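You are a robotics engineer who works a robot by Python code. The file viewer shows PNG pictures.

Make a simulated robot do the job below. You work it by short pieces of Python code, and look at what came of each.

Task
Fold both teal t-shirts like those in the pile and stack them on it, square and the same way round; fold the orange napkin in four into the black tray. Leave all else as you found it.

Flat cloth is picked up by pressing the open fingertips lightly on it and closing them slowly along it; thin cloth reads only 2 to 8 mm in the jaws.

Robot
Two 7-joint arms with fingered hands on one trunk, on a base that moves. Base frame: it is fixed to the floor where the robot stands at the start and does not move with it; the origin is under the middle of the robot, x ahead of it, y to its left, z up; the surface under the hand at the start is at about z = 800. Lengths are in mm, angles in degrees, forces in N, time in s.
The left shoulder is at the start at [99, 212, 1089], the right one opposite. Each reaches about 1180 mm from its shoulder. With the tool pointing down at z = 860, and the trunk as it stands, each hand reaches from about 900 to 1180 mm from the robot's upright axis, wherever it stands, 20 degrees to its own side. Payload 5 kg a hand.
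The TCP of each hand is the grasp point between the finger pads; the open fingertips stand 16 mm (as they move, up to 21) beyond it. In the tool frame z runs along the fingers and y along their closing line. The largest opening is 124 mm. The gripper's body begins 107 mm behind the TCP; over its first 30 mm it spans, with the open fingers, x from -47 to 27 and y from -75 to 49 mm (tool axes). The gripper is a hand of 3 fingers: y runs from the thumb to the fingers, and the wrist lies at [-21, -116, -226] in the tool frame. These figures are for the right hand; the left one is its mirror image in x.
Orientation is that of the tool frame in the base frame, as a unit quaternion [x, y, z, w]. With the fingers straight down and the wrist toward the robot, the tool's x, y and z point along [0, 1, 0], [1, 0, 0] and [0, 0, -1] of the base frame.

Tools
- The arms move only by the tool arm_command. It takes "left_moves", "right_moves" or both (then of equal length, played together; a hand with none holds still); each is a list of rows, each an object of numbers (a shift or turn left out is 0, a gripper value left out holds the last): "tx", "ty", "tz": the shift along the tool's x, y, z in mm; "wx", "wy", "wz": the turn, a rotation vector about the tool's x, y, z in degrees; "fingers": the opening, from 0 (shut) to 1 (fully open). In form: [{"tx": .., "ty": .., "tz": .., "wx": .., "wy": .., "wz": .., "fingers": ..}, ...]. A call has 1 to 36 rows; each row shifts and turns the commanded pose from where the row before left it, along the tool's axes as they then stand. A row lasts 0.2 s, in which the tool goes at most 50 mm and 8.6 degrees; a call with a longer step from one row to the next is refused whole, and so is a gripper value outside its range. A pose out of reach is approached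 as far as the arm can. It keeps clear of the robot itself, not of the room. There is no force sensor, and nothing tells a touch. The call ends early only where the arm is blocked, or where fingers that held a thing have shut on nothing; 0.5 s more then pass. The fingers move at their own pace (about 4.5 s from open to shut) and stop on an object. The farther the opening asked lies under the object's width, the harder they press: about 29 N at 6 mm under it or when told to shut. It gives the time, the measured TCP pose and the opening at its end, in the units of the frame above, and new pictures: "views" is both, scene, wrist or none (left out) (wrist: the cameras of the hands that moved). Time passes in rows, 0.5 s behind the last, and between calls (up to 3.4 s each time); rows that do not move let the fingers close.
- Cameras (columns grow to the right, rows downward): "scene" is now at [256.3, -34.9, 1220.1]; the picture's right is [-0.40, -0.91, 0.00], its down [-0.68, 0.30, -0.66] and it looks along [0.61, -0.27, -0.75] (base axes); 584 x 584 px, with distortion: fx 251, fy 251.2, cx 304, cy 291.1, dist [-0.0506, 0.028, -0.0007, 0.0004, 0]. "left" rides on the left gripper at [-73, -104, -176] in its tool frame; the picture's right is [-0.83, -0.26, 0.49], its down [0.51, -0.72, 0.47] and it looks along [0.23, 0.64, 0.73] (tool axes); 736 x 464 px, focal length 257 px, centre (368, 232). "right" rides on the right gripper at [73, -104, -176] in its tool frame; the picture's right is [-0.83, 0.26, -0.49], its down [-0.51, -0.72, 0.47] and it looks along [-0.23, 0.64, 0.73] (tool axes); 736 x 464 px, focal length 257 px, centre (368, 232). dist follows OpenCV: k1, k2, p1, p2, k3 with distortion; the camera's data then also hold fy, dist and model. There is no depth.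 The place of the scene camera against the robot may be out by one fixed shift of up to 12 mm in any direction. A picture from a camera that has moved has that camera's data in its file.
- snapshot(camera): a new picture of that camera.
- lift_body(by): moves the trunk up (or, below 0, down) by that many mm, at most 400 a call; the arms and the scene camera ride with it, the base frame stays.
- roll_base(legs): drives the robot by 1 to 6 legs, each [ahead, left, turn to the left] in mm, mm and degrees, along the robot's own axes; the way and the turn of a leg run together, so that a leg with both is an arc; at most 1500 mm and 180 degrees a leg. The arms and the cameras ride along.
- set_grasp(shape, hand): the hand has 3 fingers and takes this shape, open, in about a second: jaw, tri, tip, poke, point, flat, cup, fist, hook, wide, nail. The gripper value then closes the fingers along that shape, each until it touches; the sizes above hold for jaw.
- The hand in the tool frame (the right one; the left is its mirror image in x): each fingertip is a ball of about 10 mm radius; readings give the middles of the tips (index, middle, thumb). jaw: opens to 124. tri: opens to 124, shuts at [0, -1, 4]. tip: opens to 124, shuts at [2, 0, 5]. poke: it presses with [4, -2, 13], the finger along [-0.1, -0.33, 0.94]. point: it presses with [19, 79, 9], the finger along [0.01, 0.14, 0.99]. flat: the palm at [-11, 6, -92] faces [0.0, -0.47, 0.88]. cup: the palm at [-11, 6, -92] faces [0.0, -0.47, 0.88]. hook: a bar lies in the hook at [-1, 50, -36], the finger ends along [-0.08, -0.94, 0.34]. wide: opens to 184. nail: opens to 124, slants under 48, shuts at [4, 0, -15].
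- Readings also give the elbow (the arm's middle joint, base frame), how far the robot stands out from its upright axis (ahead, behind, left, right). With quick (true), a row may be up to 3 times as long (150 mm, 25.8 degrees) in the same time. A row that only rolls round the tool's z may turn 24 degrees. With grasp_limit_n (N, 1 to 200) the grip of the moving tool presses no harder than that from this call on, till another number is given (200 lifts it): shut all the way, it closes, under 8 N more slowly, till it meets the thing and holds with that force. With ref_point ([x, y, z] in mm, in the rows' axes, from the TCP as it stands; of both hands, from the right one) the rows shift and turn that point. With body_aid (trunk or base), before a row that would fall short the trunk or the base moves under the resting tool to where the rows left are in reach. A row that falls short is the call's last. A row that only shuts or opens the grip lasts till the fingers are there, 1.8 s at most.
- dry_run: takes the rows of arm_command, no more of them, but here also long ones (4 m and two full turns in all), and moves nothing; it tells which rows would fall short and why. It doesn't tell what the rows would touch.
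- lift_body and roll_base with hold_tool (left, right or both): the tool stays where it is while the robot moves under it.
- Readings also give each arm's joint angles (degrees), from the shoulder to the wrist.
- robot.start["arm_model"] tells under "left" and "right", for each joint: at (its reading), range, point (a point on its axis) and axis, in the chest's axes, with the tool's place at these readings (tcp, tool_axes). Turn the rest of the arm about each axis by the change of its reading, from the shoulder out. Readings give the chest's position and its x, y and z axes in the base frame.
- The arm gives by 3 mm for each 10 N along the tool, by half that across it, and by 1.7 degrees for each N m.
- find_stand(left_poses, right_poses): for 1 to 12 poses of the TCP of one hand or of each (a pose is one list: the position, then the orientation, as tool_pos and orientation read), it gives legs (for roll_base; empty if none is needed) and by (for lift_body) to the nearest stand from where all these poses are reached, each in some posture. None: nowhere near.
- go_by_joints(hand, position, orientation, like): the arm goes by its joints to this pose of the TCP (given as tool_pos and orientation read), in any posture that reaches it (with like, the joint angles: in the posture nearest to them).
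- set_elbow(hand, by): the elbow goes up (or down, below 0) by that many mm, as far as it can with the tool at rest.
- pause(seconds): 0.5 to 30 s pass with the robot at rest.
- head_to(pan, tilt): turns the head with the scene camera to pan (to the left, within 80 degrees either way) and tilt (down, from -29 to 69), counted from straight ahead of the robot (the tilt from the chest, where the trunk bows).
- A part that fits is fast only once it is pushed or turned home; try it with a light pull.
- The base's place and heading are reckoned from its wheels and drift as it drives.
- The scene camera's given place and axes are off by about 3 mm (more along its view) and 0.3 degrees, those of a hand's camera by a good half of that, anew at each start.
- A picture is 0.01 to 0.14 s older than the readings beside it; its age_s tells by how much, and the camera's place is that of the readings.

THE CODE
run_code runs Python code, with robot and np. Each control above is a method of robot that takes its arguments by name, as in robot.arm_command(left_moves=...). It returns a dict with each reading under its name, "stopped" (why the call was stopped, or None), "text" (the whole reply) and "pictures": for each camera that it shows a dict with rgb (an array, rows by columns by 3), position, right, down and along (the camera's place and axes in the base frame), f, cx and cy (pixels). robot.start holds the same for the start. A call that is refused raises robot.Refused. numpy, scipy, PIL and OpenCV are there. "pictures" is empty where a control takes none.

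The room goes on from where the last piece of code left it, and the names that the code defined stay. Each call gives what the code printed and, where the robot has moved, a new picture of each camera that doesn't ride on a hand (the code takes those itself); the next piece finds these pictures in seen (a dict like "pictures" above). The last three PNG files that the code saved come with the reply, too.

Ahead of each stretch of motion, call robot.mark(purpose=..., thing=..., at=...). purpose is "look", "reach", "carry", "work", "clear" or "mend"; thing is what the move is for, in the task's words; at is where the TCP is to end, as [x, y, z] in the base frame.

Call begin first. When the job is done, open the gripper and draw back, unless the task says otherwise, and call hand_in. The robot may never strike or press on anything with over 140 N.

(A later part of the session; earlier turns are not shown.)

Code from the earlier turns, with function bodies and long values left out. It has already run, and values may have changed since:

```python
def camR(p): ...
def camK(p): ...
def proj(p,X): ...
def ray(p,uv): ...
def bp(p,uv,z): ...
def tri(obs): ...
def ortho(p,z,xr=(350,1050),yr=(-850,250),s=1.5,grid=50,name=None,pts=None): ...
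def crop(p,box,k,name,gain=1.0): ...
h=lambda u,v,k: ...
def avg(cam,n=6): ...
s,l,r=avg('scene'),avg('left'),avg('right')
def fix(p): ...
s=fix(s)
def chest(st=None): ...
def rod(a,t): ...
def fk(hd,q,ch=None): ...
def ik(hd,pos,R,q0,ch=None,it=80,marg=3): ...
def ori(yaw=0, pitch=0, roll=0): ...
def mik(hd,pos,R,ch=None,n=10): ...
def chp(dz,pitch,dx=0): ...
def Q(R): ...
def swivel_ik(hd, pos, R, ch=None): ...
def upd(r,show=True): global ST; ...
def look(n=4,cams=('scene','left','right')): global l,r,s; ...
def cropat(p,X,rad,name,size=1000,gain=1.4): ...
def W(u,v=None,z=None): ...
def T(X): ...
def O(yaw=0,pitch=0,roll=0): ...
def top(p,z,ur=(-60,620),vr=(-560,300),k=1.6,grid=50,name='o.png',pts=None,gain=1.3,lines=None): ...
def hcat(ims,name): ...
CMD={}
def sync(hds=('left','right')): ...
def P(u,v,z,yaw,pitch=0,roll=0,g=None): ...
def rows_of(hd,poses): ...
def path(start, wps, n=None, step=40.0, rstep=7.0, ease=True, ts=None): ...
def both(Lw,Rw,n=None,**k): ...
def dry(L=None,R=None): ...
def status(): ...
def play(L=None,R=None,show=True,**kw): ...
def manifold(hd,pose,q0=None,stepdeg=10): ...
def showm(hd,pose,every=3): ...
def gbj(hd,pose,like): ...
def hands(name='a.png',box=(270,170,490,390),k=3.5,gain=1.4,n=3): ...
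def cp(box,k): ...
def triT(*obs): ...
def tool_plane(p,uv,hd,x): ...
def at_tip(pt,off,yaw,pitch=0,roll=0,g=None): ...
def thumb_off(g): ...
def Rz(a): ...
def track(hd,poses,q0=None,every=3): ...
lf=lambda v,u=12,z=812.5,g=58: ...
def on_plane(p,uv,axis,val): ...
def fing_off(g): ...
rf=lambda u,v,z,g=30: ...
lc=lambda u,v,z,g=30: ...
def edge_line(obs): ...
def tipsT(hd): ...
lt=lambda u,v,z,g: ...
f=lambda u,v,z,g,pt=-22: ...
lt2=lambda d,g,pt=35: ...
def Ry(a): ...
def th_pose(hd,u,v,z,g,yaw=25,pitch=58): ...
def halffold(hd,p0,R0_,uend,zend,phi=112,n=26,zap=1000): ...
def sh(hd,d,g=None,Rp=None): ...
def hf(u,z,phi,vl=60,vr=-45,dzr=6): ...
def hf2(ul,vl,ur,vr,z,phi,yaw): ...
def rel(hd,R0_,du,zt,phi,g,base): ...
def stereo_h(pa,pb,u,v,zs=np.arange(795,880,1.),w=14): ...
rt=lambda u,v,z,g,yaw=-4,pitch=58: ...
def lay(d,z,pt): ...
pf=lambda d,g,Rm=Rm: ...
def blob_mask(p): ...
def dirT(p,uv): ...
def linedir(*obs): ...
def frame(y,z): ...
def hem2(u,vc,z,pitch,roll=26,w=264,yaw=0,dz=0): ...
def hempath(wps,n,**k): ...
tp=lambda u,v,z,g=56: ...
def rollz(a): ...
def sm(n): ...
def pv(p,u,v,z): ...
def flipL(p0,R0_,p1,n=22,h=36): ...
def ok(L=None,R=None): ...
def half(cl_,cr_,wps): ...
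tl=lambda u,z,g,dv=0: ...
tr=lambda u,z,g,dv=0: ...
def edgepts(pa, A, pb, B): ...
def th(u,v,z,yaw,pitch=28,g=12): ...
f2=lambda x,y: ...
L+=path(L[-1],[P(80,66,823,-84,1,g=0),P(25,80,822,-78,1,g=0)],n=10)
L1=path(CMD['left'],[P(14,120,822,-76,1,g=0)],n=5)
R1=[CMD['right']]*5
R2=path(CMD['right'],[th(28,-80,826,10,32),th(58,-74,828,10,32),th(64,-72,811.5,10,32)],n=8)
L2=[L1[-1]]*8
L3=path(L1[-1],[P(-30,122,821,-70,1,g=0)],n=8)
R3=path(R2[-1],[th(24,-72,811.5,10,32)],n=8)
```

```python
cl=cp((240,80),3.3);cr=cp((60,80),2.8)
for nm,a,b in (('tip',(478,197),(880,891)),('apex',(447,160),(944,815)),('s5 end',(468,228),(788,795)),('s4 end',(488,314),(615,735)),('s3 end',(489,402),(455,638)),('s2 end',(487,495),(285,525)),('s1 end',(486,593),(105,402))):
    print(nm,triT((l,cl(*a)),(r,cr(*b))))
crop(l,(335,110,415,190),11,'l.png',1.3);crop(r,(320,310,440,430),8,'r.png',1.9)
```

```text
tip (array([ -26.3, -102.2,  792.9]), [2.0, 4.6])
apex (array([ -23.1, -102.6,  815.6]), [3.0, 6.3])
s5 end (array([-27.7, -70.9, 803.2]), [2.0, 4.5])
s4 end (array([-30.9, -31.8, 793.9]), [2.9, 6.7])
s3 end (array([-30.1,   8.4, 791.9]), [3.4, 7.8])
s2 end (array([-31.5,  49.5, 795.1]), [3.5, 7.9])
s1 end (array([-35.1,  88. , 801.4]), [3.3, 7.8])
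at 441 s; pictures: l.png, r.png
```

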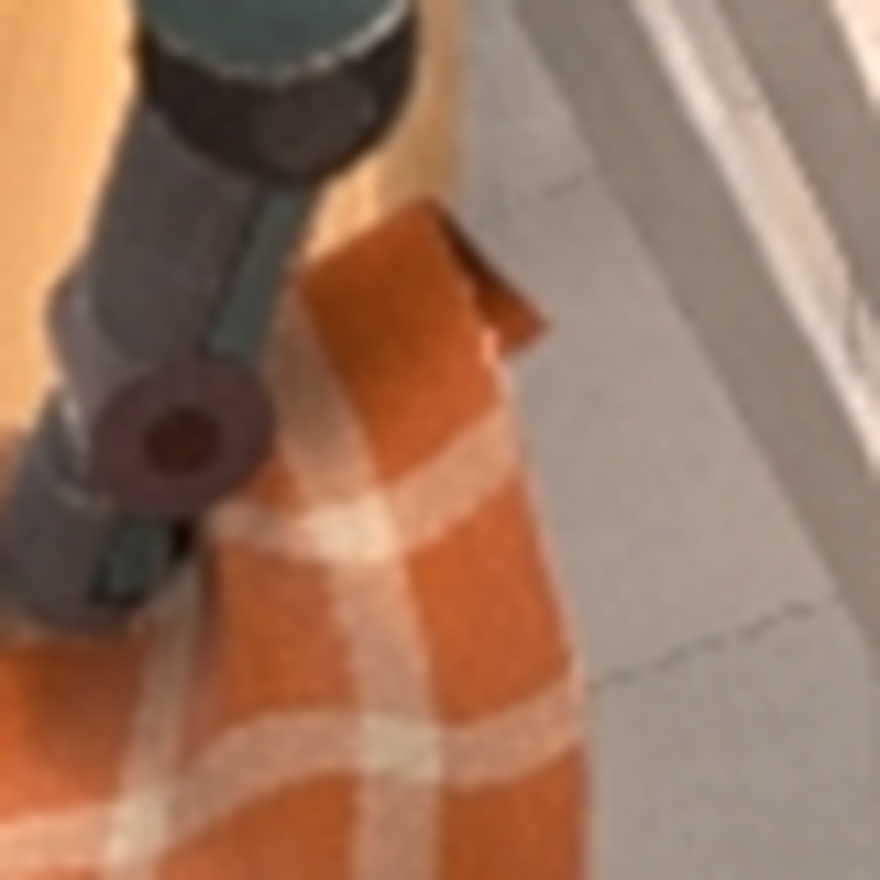

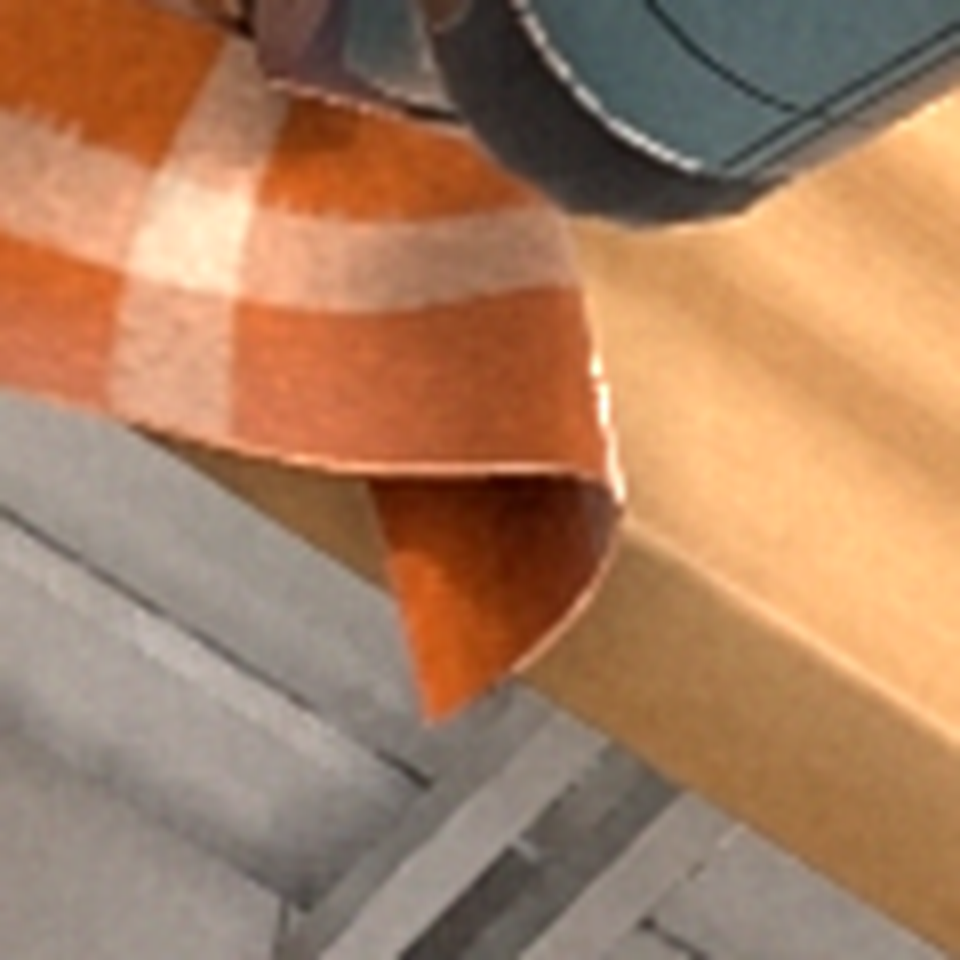

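```python
robot.mark(purpose='reach',thing='orange napkin, near-right corner',at=W(th_pose('right',-18,-80,786,66)[0]).round().tolist())
R1=path(CMD['right'],[th(11,-72,812,10,32)],n=4);L1=path(CMD['left'],[P(-38,124,821,-68,1,g=0)],n=4)
R2=path(R1[-1],[th(6,-72,828,12,34,g=30),th_pose('right',-40,-76,832,60,yaw=20,pitch=44),th_pose('right',-66,-80,800,66,yaw=25,pitch=54),th_pose('right',-52,-80,780,66),th_pose('right',-19,-78,784,66)],n=17)
if ok(L1+[L1[-1]]*17,R1+R2): play(L1,R1+R2)
look(4)
crop(l,(240,60,520,340),3.3,'l.png',1.2);crop(r,(200,160,480,400),3.8,'r.png',1.8)
top(s,802,ur=(-80,320),vr=(-220,200),k=2.0,name='o.png')
```

```text
ok step 0.28
t 445.3
  left [-38.2 123.9 821.1] err [-0.2 -0.1  0.1] [-0.1  0.  -0.2] gap 0.0 tips [[-9.8, 5.3, 4.0], [14.6, 5.7, 2.8], [1.7, -2.5, 0.3]] q [83.0, 63.0, -78.0, 127.0, 71.0, -47.0, -6.0] elb [-287.  621. 1100.]
  right [ -1.6 -69.8 822.9] err [-0.3 -0.1 -0.8] [-0.  -0.  -0.2] gap 65.0 tips [[7.9, 42.3, 5.2], [-16.2, 42.3, 4.7], [0.0, -43.9, 4.3]] q [12.0, 32.0, -25.0, 127.0, -64.0, -13.0, 83.0] elb [-580. -456.  829.]
at 446 s; pictures: scene, l.png, r.png, o.png
```

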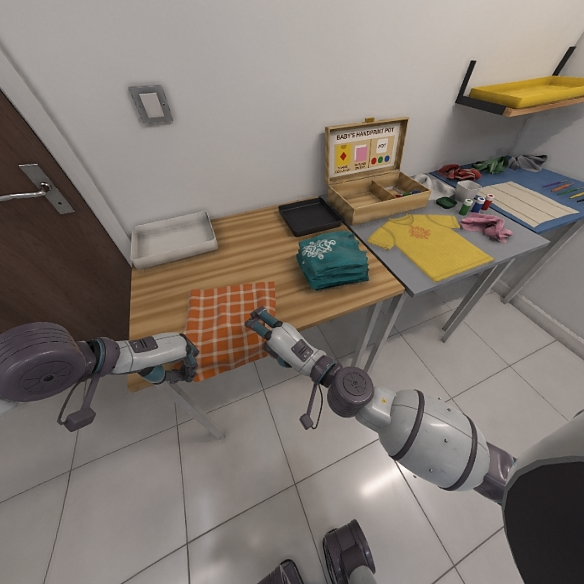

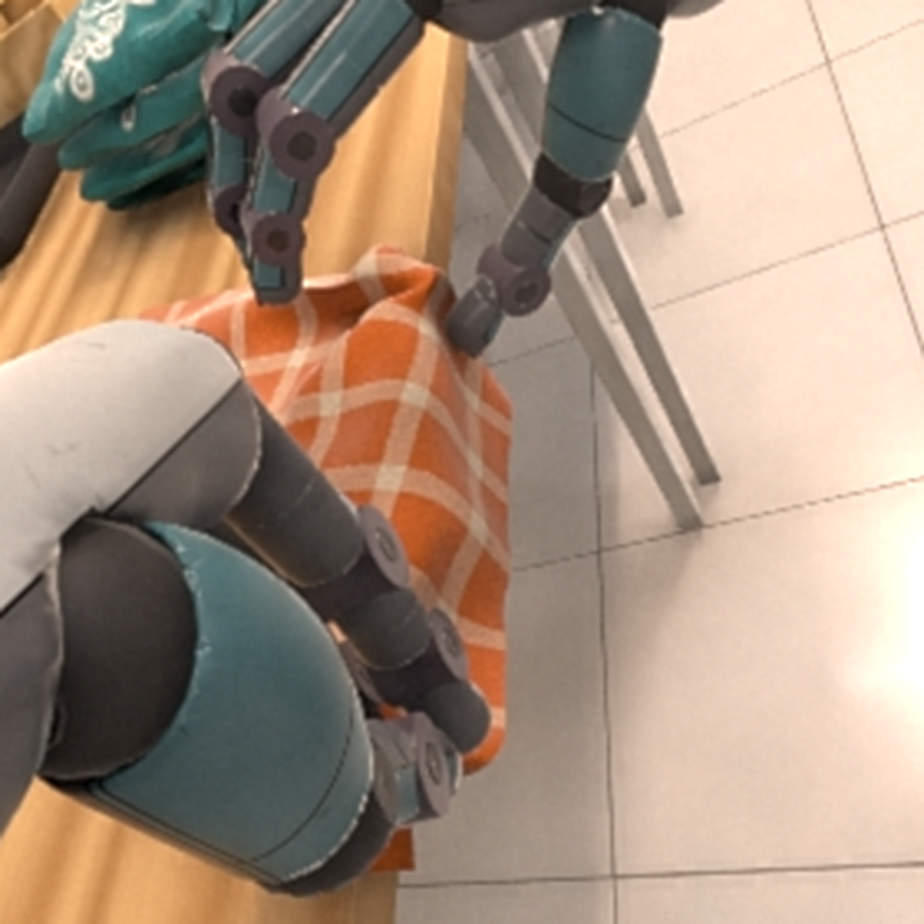

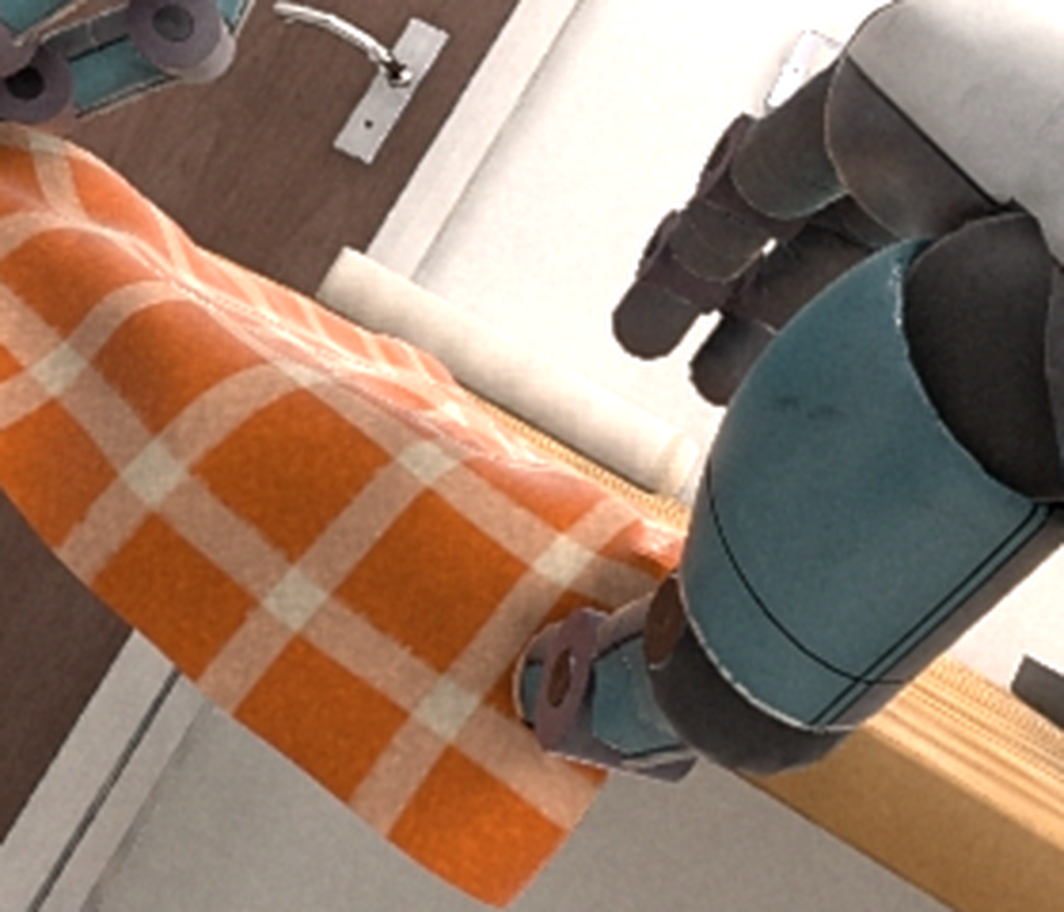

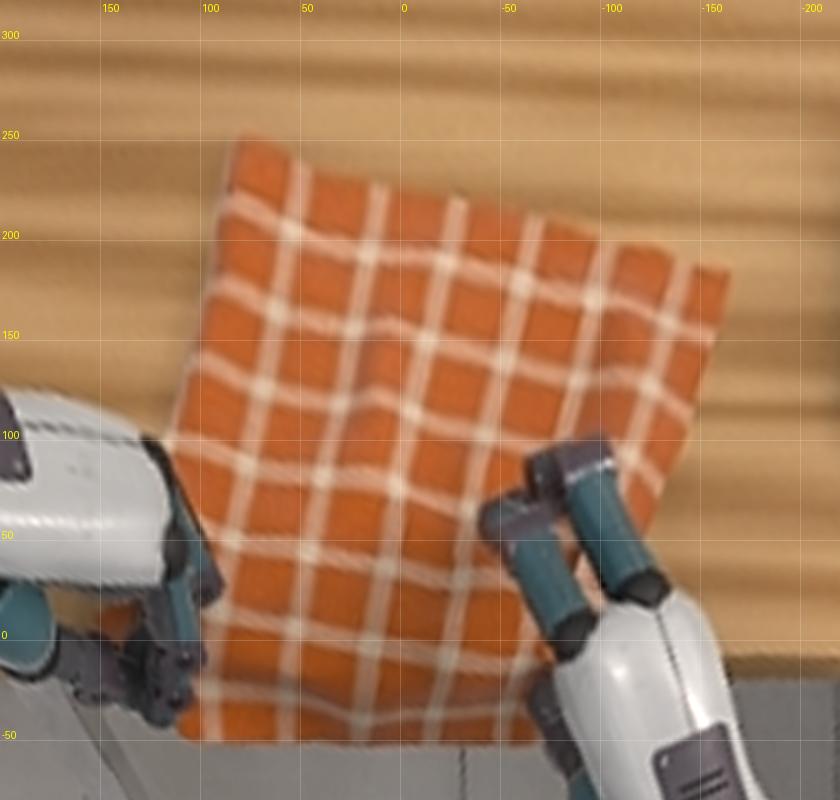

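```python
cr=cp((200,160),3.8)
for px in ((500,905),(370,820),(220,700),(605,775)): print([on_plane(r,cr(*px),0,u).tolist() for u in (-10,-25)])
robot.mark(purpose='mend',thing='orange napkin, thumb under near-right corner',at=W(th_pose('right',-52,-70,742,92)[0]).round().tolist())
R=path(CMD['right'],[th_pose('right',-50,-80,780,80),th_pose('right',-56,-72,745,92)],n=8)
if ok(None,R): play(None,R)
look(4)
crop(l,(240,60,520,340),3.3,'l.png',1.2);crop(r,(160,140,480,400),3.8,'r.png',1.8)
```

```text
[[-10.0, -85.5, 740.8], [-25.0, -85.8, 747.2]]
[[-10.0, -55.2, 740.1], [-25.0, -57.8, 746.6]]
[[-10.0, -15.5, 742.8], [-25.0, -21.0, 749.0]]
[[-10.0, -91.7, 771.1], [-25.0, -91.7, 775.2]]
ok step 0.23
t 447.6
  left [-38.1 124.1 821.1] err [-0.1  0.1  0.1] [-0.1  0.  -0.2] gap 0.0 tips [[-9.8, 5.3, 4.0], [14.6, 5.7, 2.8], [1.7, -2.5, 0.3]] q [83.0, 63.0, -78.0, 127.0, 71.0, -47.0, -6.0] elb [-287.  621. 1100.]
  right [-31.7 -61.  795.2] err [ 0.4 -0.2 -0.5] [-0.  -0.  -0.2] gap 92.9 tips [[8.3, 54.7, 5.5], [-15.4, 55.3, 4.7], [0.1, -57.4, 3.9]] q [4.0, 22.0, -18.0, 126.0, -74.0, -2.0, 85.0] elb [-649. -383.  812.]
at 448 s; pictures: scene, l.png, r.png
```

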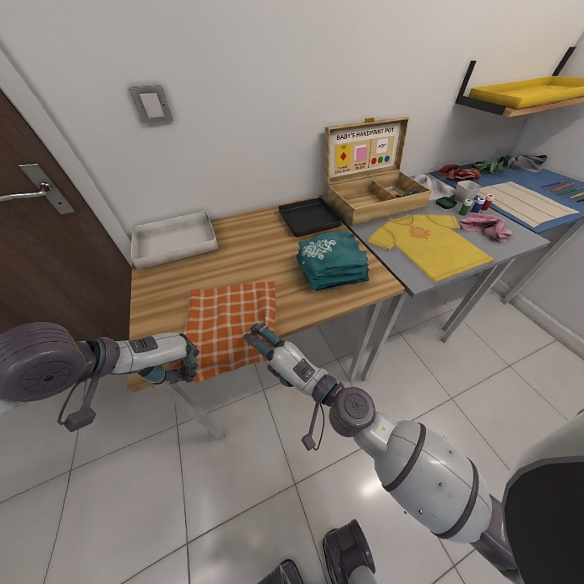

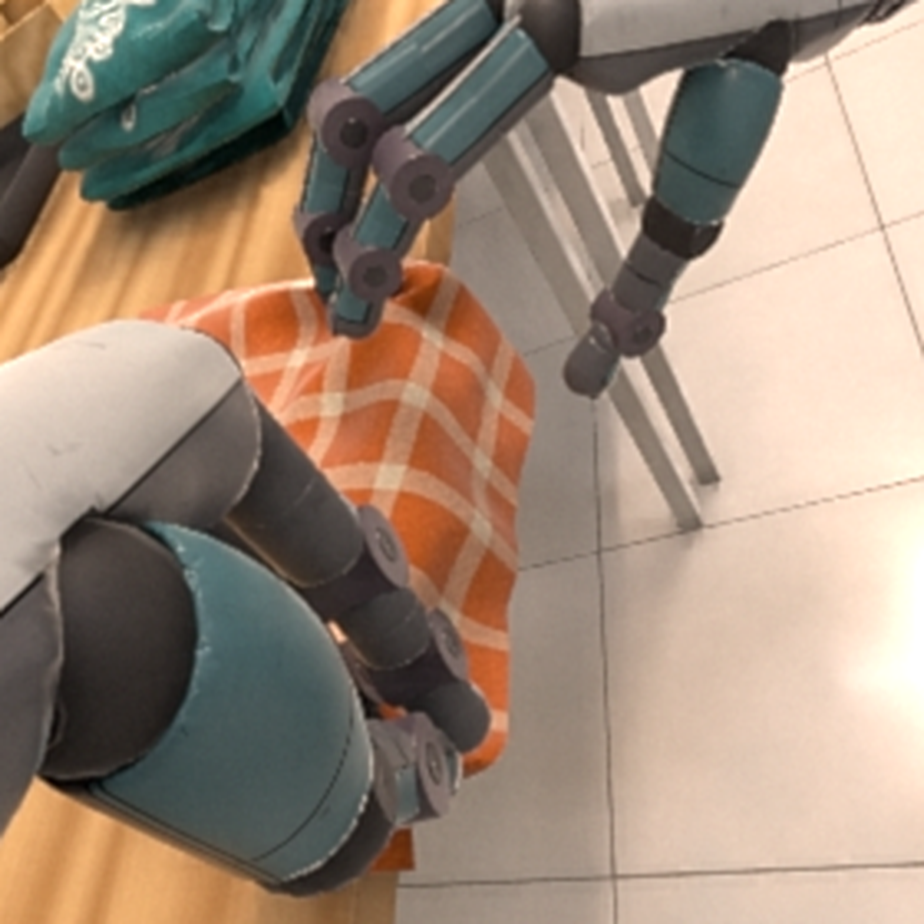

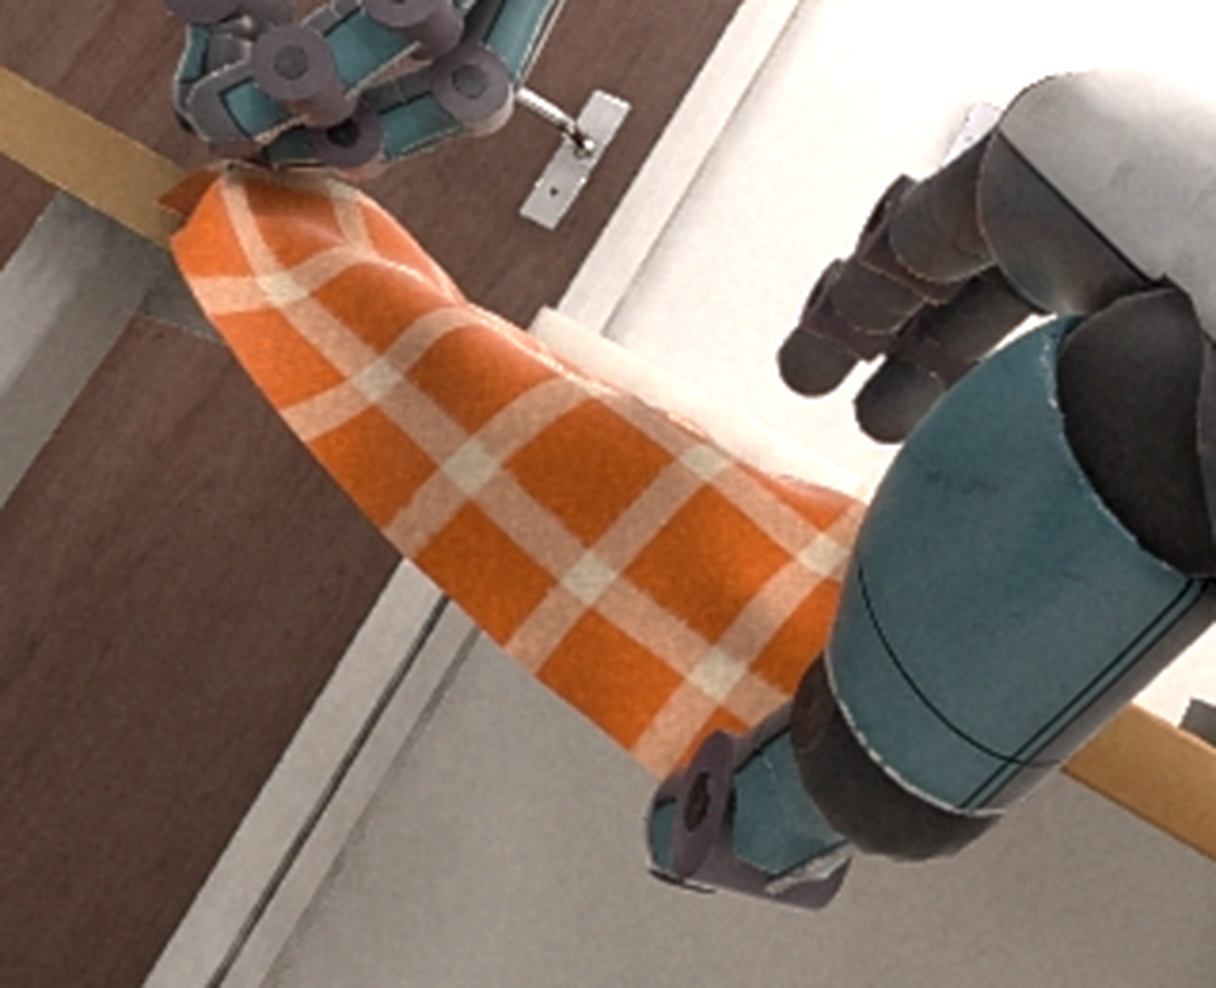

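```python
cl=cp((240,60),3.3);cr=cp((160,140),3.8)
for nm,a,b in (('s5 end',(530,418),(650,765)),('s4 end',(517,493),(522,662)),('s3 end',(517,556),(402,543)),('s2 end',(506,640),(290,425)),('s1 end',(504,720),(198,295)),('s5x1',(496,392),(715,675)),('s4x1',(483,457),(587,575)),('s5x2',(430,328),(826,553))):
    print(nm,triT((l,cl(*a)),(r,cr(*b))))
print([on_plane(l,cl(535,383),0,u).tolist() for u in (-30,-35,-40)])
for pitch in (58,50):
    print(pitch);ok(None,path(CMD['right'],[th_pose('right',-48,-68,728,104,pitch=pitch),th_pose('right',-12,-62,728,104,pitch=pitch)],n=6))
```

```text
s5 end (array([-29.7, -54.1, 741.5]), [0.8, 1.4])
s4 end (array([-24. , -15.8, 742.9]), [1.7, 2.9])
s3 end (array([-29. ,  21.9, 752.3]), [1.8, 2.8])
s2 end (array([-29.9,  62. , 761.9]), [2.0, 2.9])
s1 end (array([-37.1,  97.7, 777.6]), [2.8, 3.6])
s5x1 (array([-22.9, -55.7, 762.2]), [1.6, 2.6])
s4x1 (array([-20.5, -18.2, 766.3]), [1.5, 2.2])
s5x2 (array([-11. , -64.2, 797.8]), [1.3, 1.8])
[[-30.0, -78.2, 735.8], [-35.0, -66.4, 747.0], [-40.0, -54.5, 758.2]]
58
ok step 0.23
50
ok step 0.36
at 448 s; pictures: scene
```

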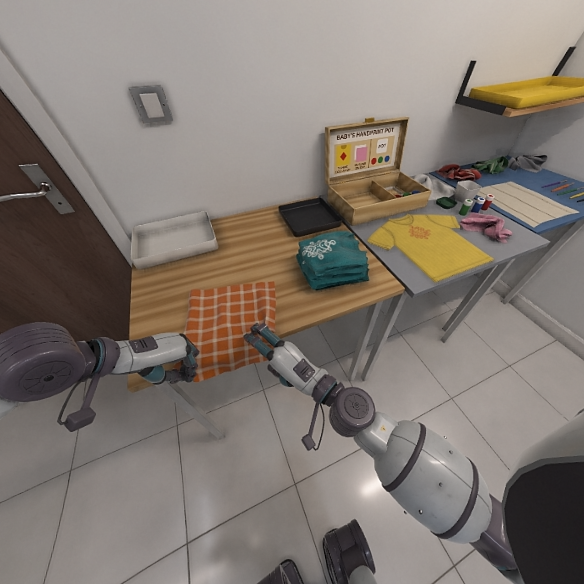

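```python
robot.mark(purpose='reach',thing='orange napkin, near-right corner',at=W(th_pose('right',-12,-40,725,106)[0]).round().tolist())
R=path(CMD['right'],[th_pose('right',-48,-56,727,104),th_pose('right',-12,-40,725,106)],n=8)
if ok(None,R): play(None,R)
look(4)
crop(l,(280,100,480,300),4.5,'l.png',1.2);crop(r,(160,140,520,400),3.8,'r.png',1.8)
```

```text
ok step 0.2
t 449.6
  left [-38.1 123.9 821.1] err [-0.1 -0.1  0.1] [-0.1  0.  -0.2] gap 0.0 tips [[-9.8, 5.3, 4.0], [14.6, 5.7, 2.8], [1.7, -2.5, 0.3]] q [83.0, 63.0, -78.0, 127.0, 71.0, -47.0, -6.0] elb [-287.  621. 1100.]
  right [ 16.  -27.6 781.5] err [ 0.7 -0.4 -0.2] [ 0.   0.1 -0.1] gap 106.9 tips [[9.0, 62.8, 5.0], [-15.8, 62.1, 5.1], [0.2, -64.0, 4.5]] q [13.0, 23.0, -26.0, 120.0, -72.0, -8.0, 85.0] elb [-580. -387.  795.]
at 450 s; pictures: scene, l.png, r.png
```

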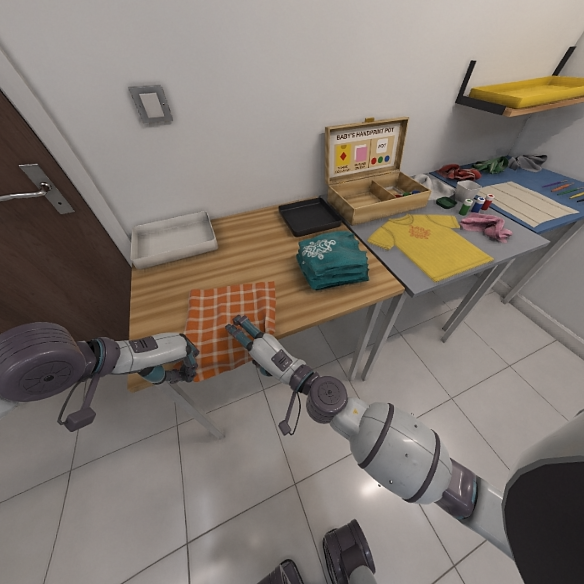

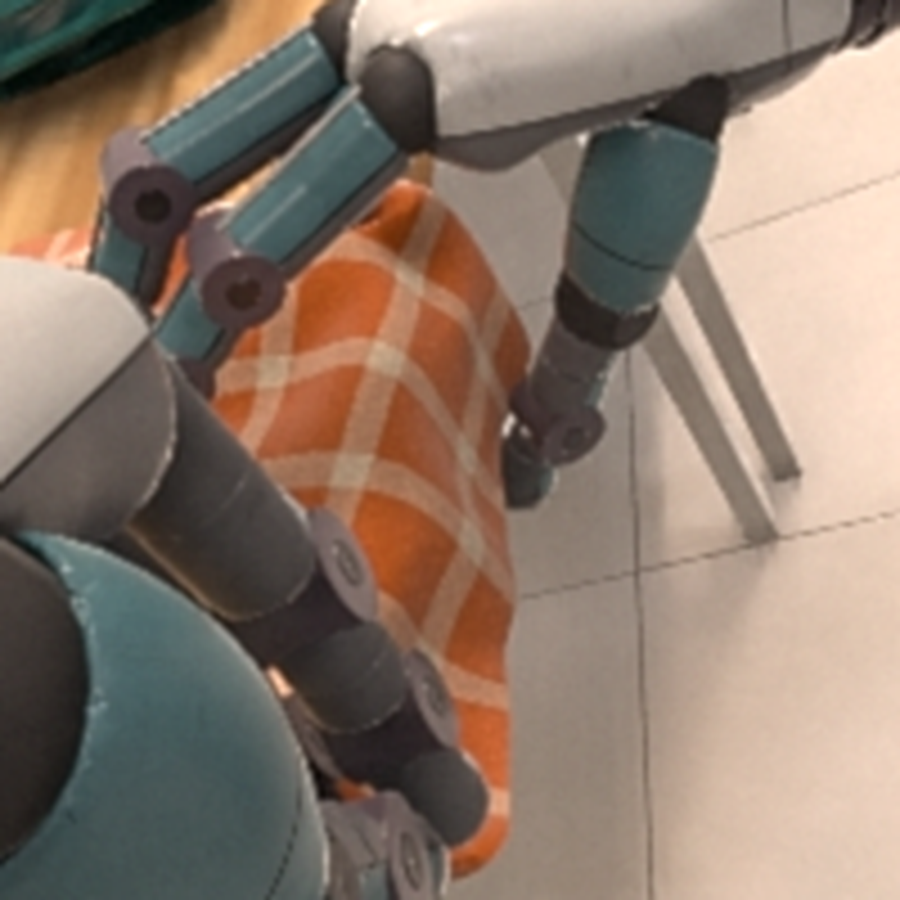

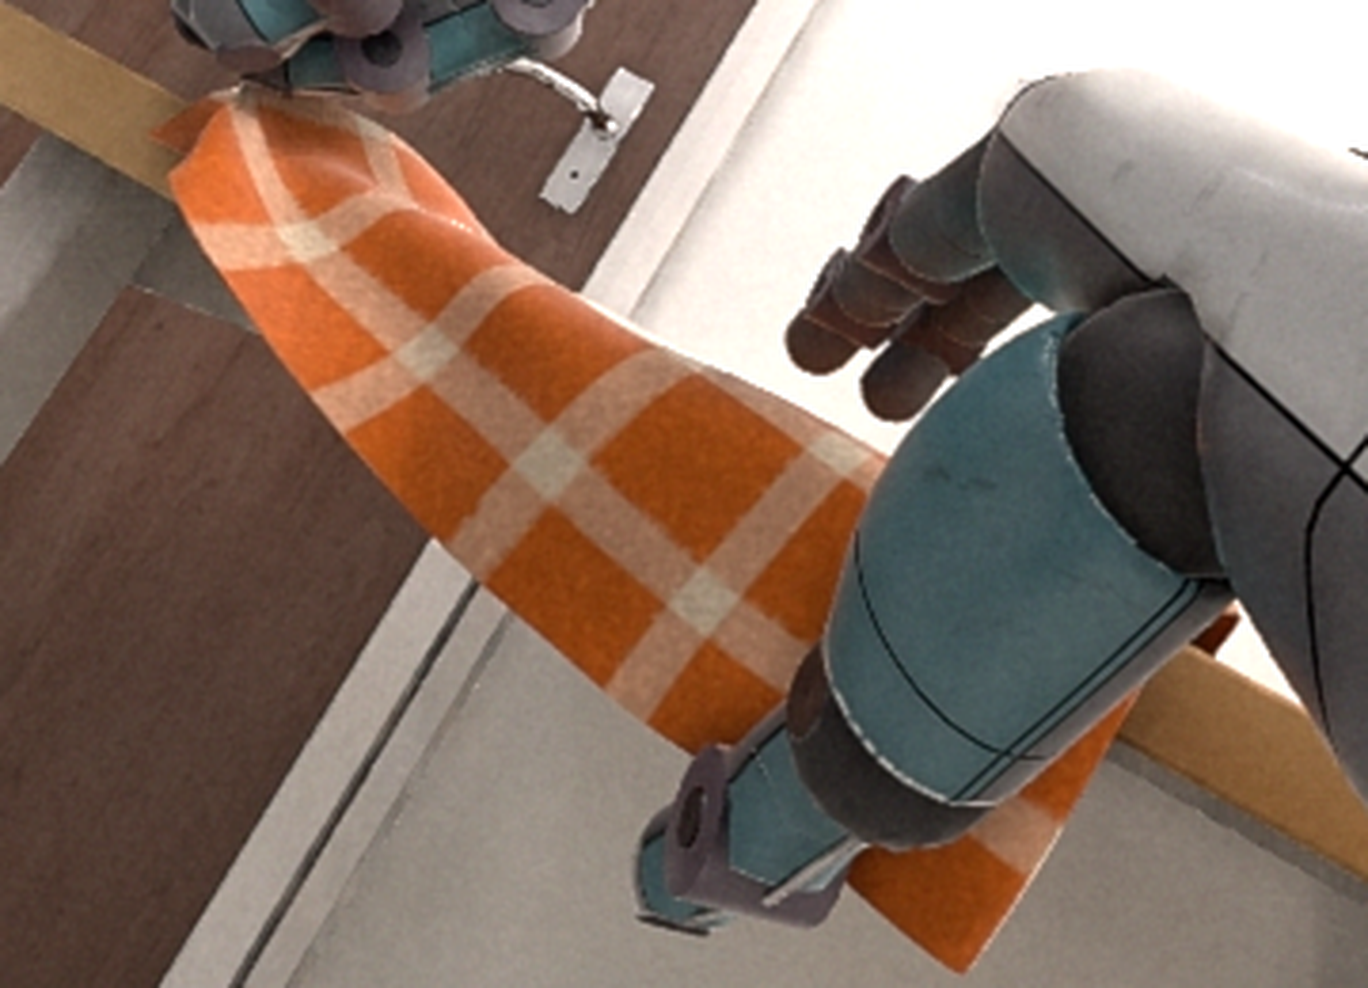

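```python
fg=lambda u,v,z,g: at_tip([u,v,z],[-4,g/2+10,5],25,58,g=g)
robot.mark(purpose='mend',thing='orange napkin, shorten the overhang',at=W(fg(54,-58,813.5,84)[0]).round().tolist())
R=path(CMD['right'],[fg(26,-46,830,90),fg(19,-58,822,84),fg(19,-58,813.5,84)],n=8)
R+=path(R[-1],[fg(53,-57,813,84)],n=7)
if ok(None,R): play(None,R)
look(4)
crop(l,(280,80,480,280),4.5,'l.png',1.2);crop(r,(160,100,560,400),3.4,'r.png',1.8)
top(s,802,ur=(-80,320),vr=(-220,200),k=2.0,name='o.png')
```

```text
ok step 0.21
t 453.1
  left [-38.2 124.  821.2] err [-0.2  0.   0.2] [-0.  -0.1 -0.2] gap 0.0 tips [[-9.8, 5.3, 4.0], [14.6, 5.7, 2.8], [1.7, -2.5, 0.3]] q [83.0, 63.0, -78.0, 127.0, 71.0, -47.0, -6.0] elb [-287.  621. 1100.]
  right [ 22.9 -67.1 771.9] err [ 0.4 -0.3  0.3] [-0.  -0.  -0.2] gap 83.7 tips [[8.9, 52.1, 4.8], [-14.4, 52.1, 5.1], [-0.6, -53.6, 2.7]] q [9.0, 18.0, -16.0, 118.0, -78.0, 3.0, 90.0] elb [-610. -353.  789.]
at 453 s; pictures: scene, l.png, r.png, o.png
```

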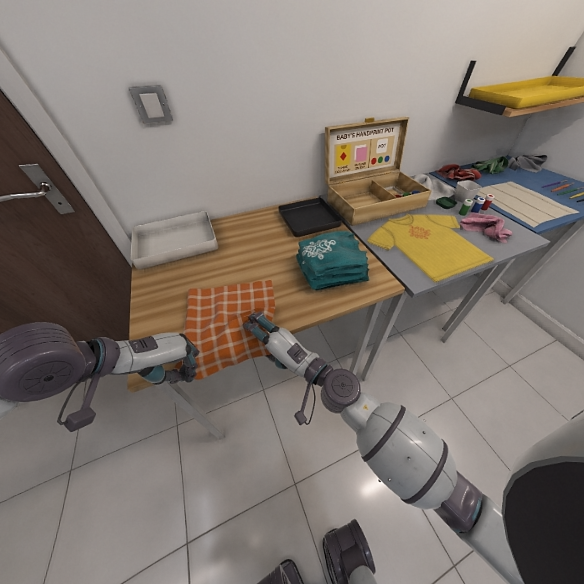

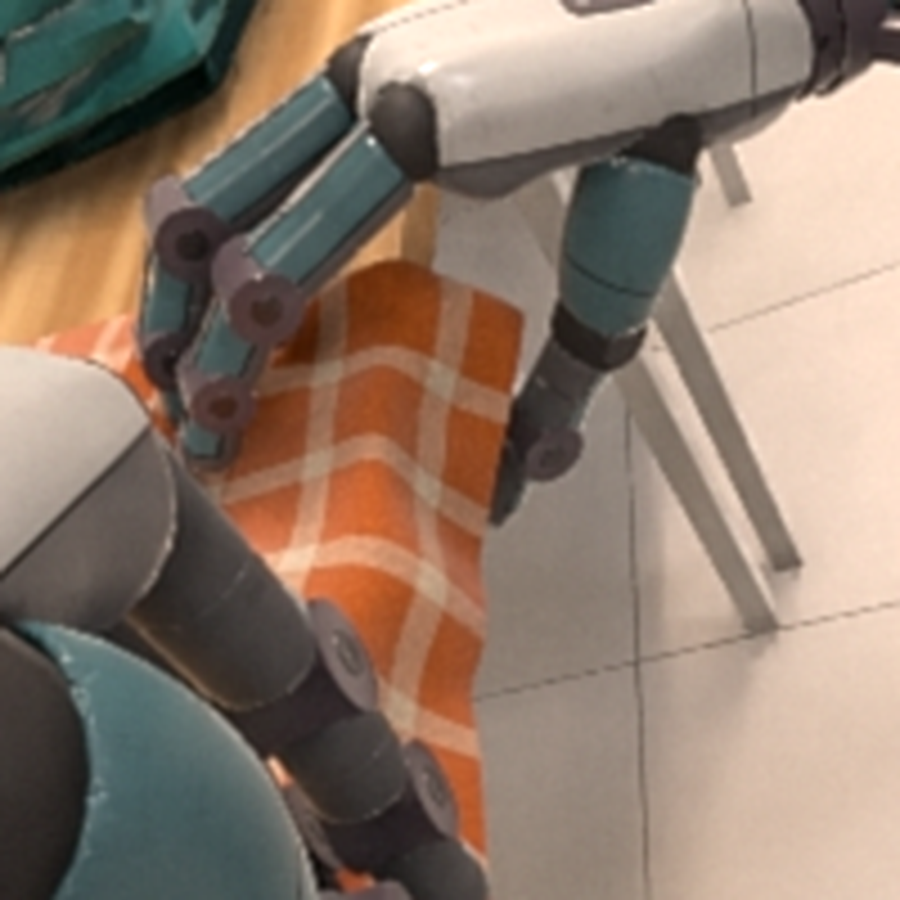

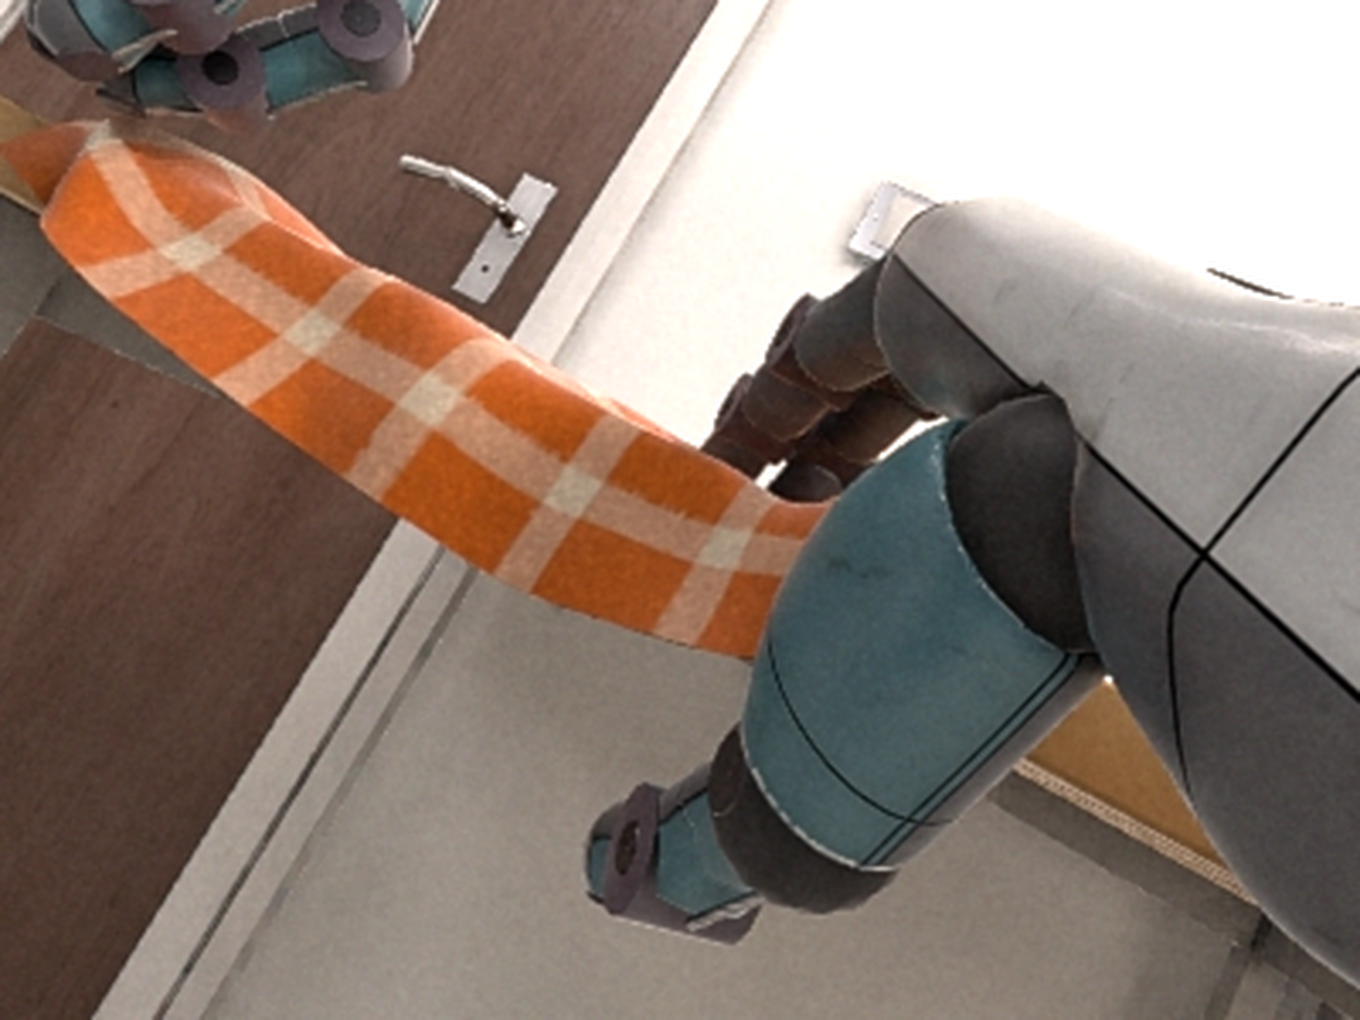

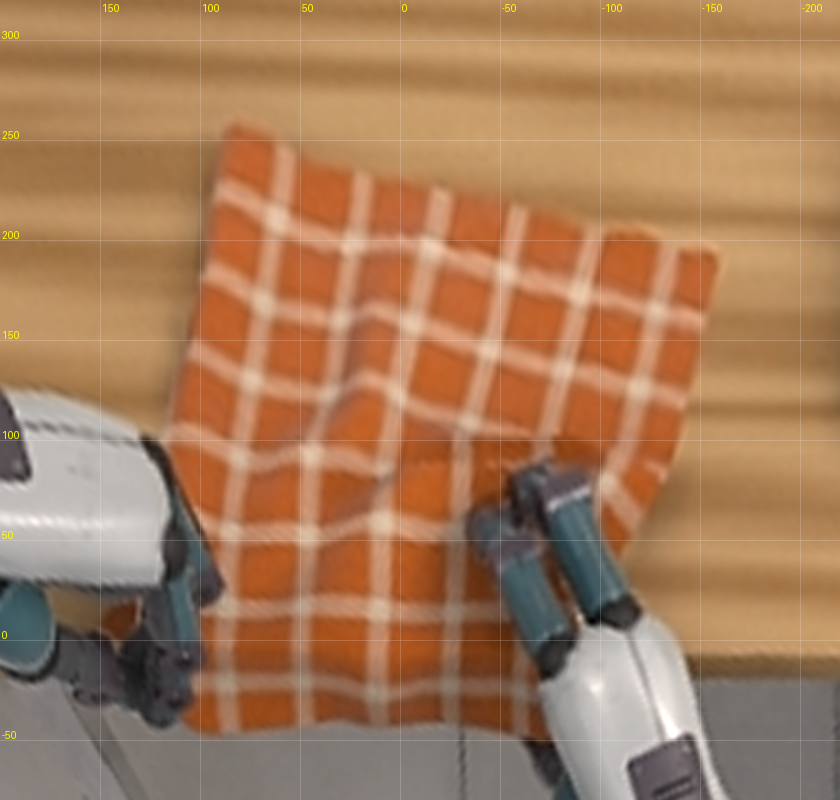

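```python
cl=cp((280,80),4.5);cr=cp((160,100),3.4)
for nm,a,b in (('s5 end',(510,412),(680,640)),('s4 end',(487,520),(515,586)),('s3 end',(485,630),(365,488)),('s2 end',(478,743),(230,393)),('s5x1',(440,380),(728,546)),('s4x1',(432,492),(573,492)),('s3x1',(432,583),(432,402))):
    print(nm,triT((l,cl(*a)),(r,cr(*b))))
print([on_plane(l,cl(523,312),2,z).tolist() for z in (775,785,795)])
crop(r,(100,90,260,210),7.5,'r.png',1.8);crop(l,(320,230,440,380),6.5,'l.png',1.3)
cropat(s,W([-10,120,800]),80,'o.png',900)
```

```text
s5 end (array([-28.9, -65.2, 766.6]), [2.8, 6.0])
s4 end (array([-19.1, -29.6, 759.9]), [2.1, 4.3])
s3 end (array([-19.8,  10.7, 761.3]), [3.0, 5.5])
s2 end (array([-21.1,  49.5, 764.9]), [2.8, 5.0])
s5x1 (array([-16.5, -63.7, 787.7]), [2.2, 4.2])
s4x1 (array([-12.1, -27.2, 781.8]), [3.0, 5.4])
s3x1 (array([-16.2,   9.5, 784.6]), [2.6, 4.4])
[[-38.3, -91.3, 775.0], [-43.1, -78.2, 785.0], [-48.0, -65.2, 795.0]]
o.png (153, 334, 223, 404) 12.857142857142858
at 453 s; pictures: r.png, l.png, o.png
```

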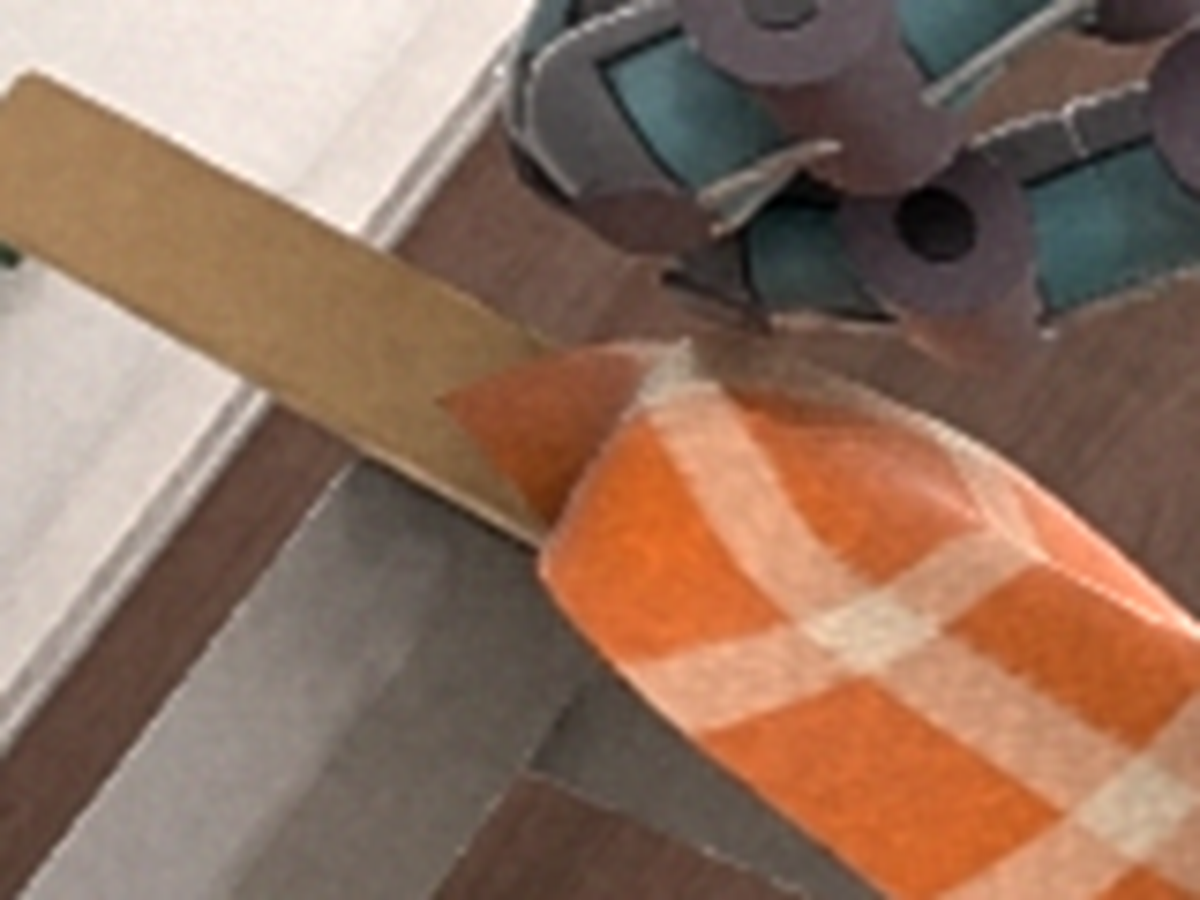

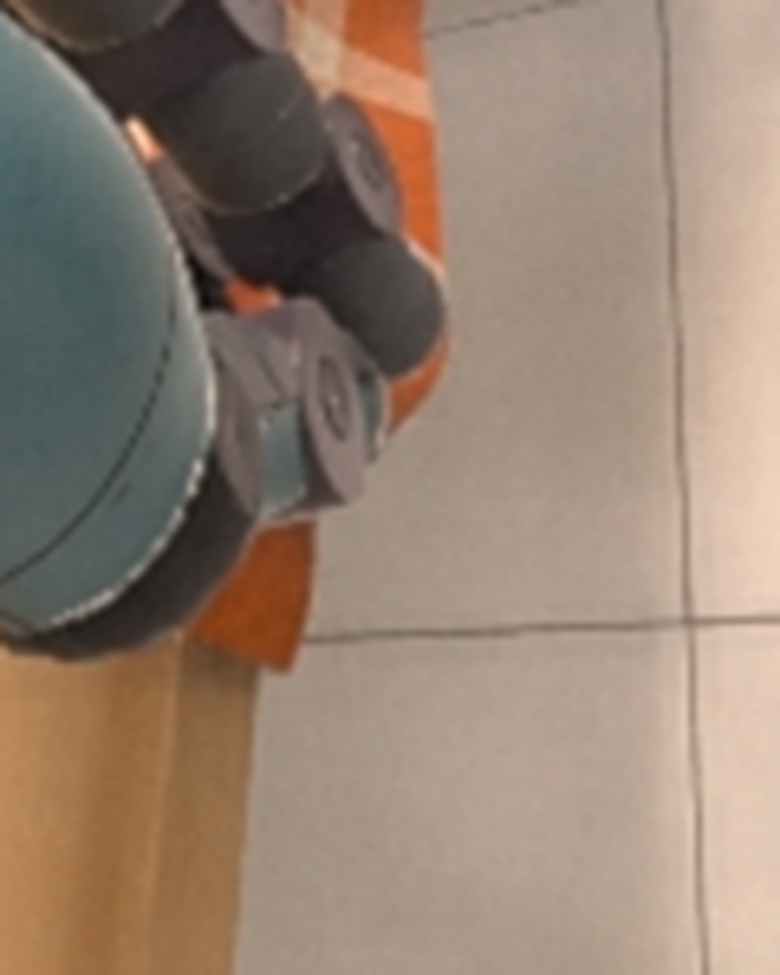

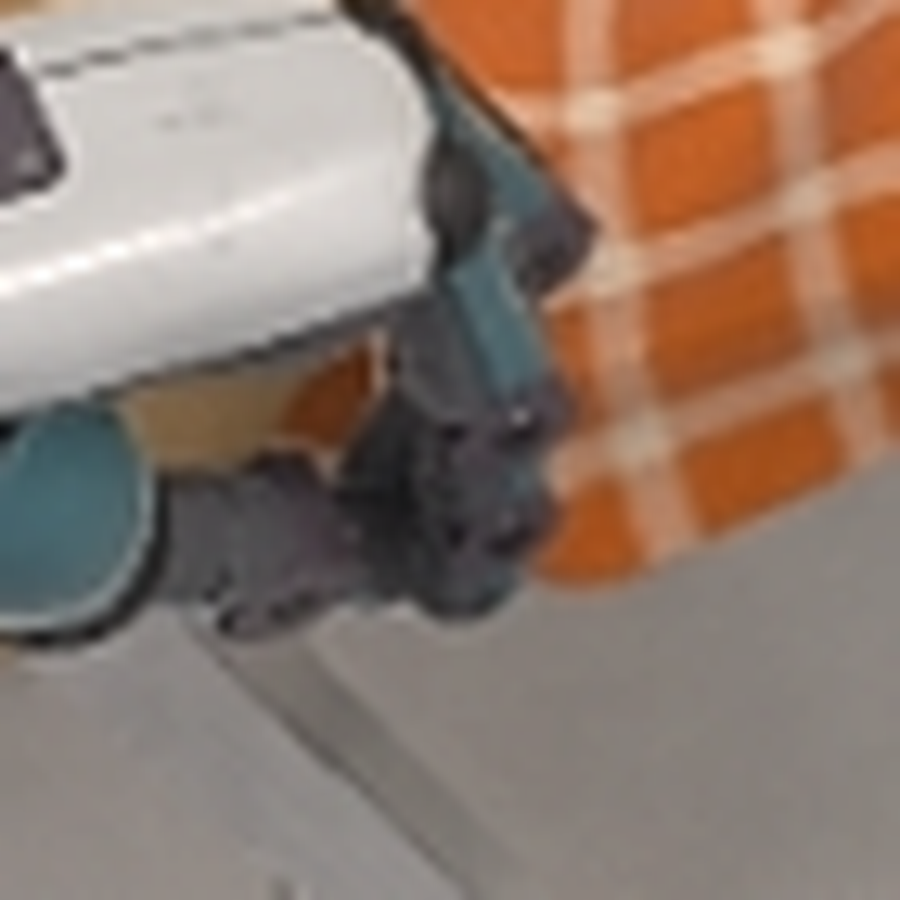

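```python
print(triT((l,cp((320,230),6.5)(293,672)),(r,cp((100,90),7.5)(440,402))),triT((l,cp((320,230),6.5)(448,365)),(r,cp((100,90),7.5)(540,565))))
robot.mark(purpose='reach',thing='orange napkin, near-left corner',at=W(th_pose('left',-62,136,762,68)[0]).round().tolist())
L=path(CMD['left'],[P(-42,128,836,-58,10,g=40),th_pose('left',-72,136,812,64,yaw=32,pitch=36),th_pose('left',-76,138,780,68,yaw=25,pitch=52),th_pose('left',-62,136,762,68)],n=16)
if ok(L): play(L)
look(4)
crop(l,(240,140,560,420),3.5,'l.png',1.3);crop(r,(40,60,400,330),3.4,'r.png',1.8)
top(s,802,ur=(-80,320),vr=(-220,200),k=2.0,name='o.png')
```

```text
(array([-15.2, 151.2, 788.4]), [4.3, 5.7]) (array([-32.5, 105.2, 777.6]), [3.4, 5.6])
ok step 0.59
t 457.5
  left [-43.7 127.4 802.7] err [ 0.2 -0.1  0.2] [ 0.1  0.2 -0. ] gap 67.0 tips [[-9.8, 43.7, 3.9], [15.9, 42.6, 3.8], [-0.5, -43.7, 4.3]] q [-2.0, 17.0, -4.0, 127.0, -80.0, 12.0, 93.0] elb [-697.  347.  819.]
  right [ 22.7 -66.6 772.6] err [0.2 0.2 1. ] [ 0.  -0.1 -0.1] gap 84.3 tips [[9.0, 52.2, 5.5], [-15.9, 50.6, 5.5], [-0.6, -53.6, 2.7]] q [9.0, 18.0, -16.0, 118.0, -79.0, 2.0, 91.0] elb [-610. -354.  789.]
at 458 s; pictures: scene, l.png, r.png, o.png
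```

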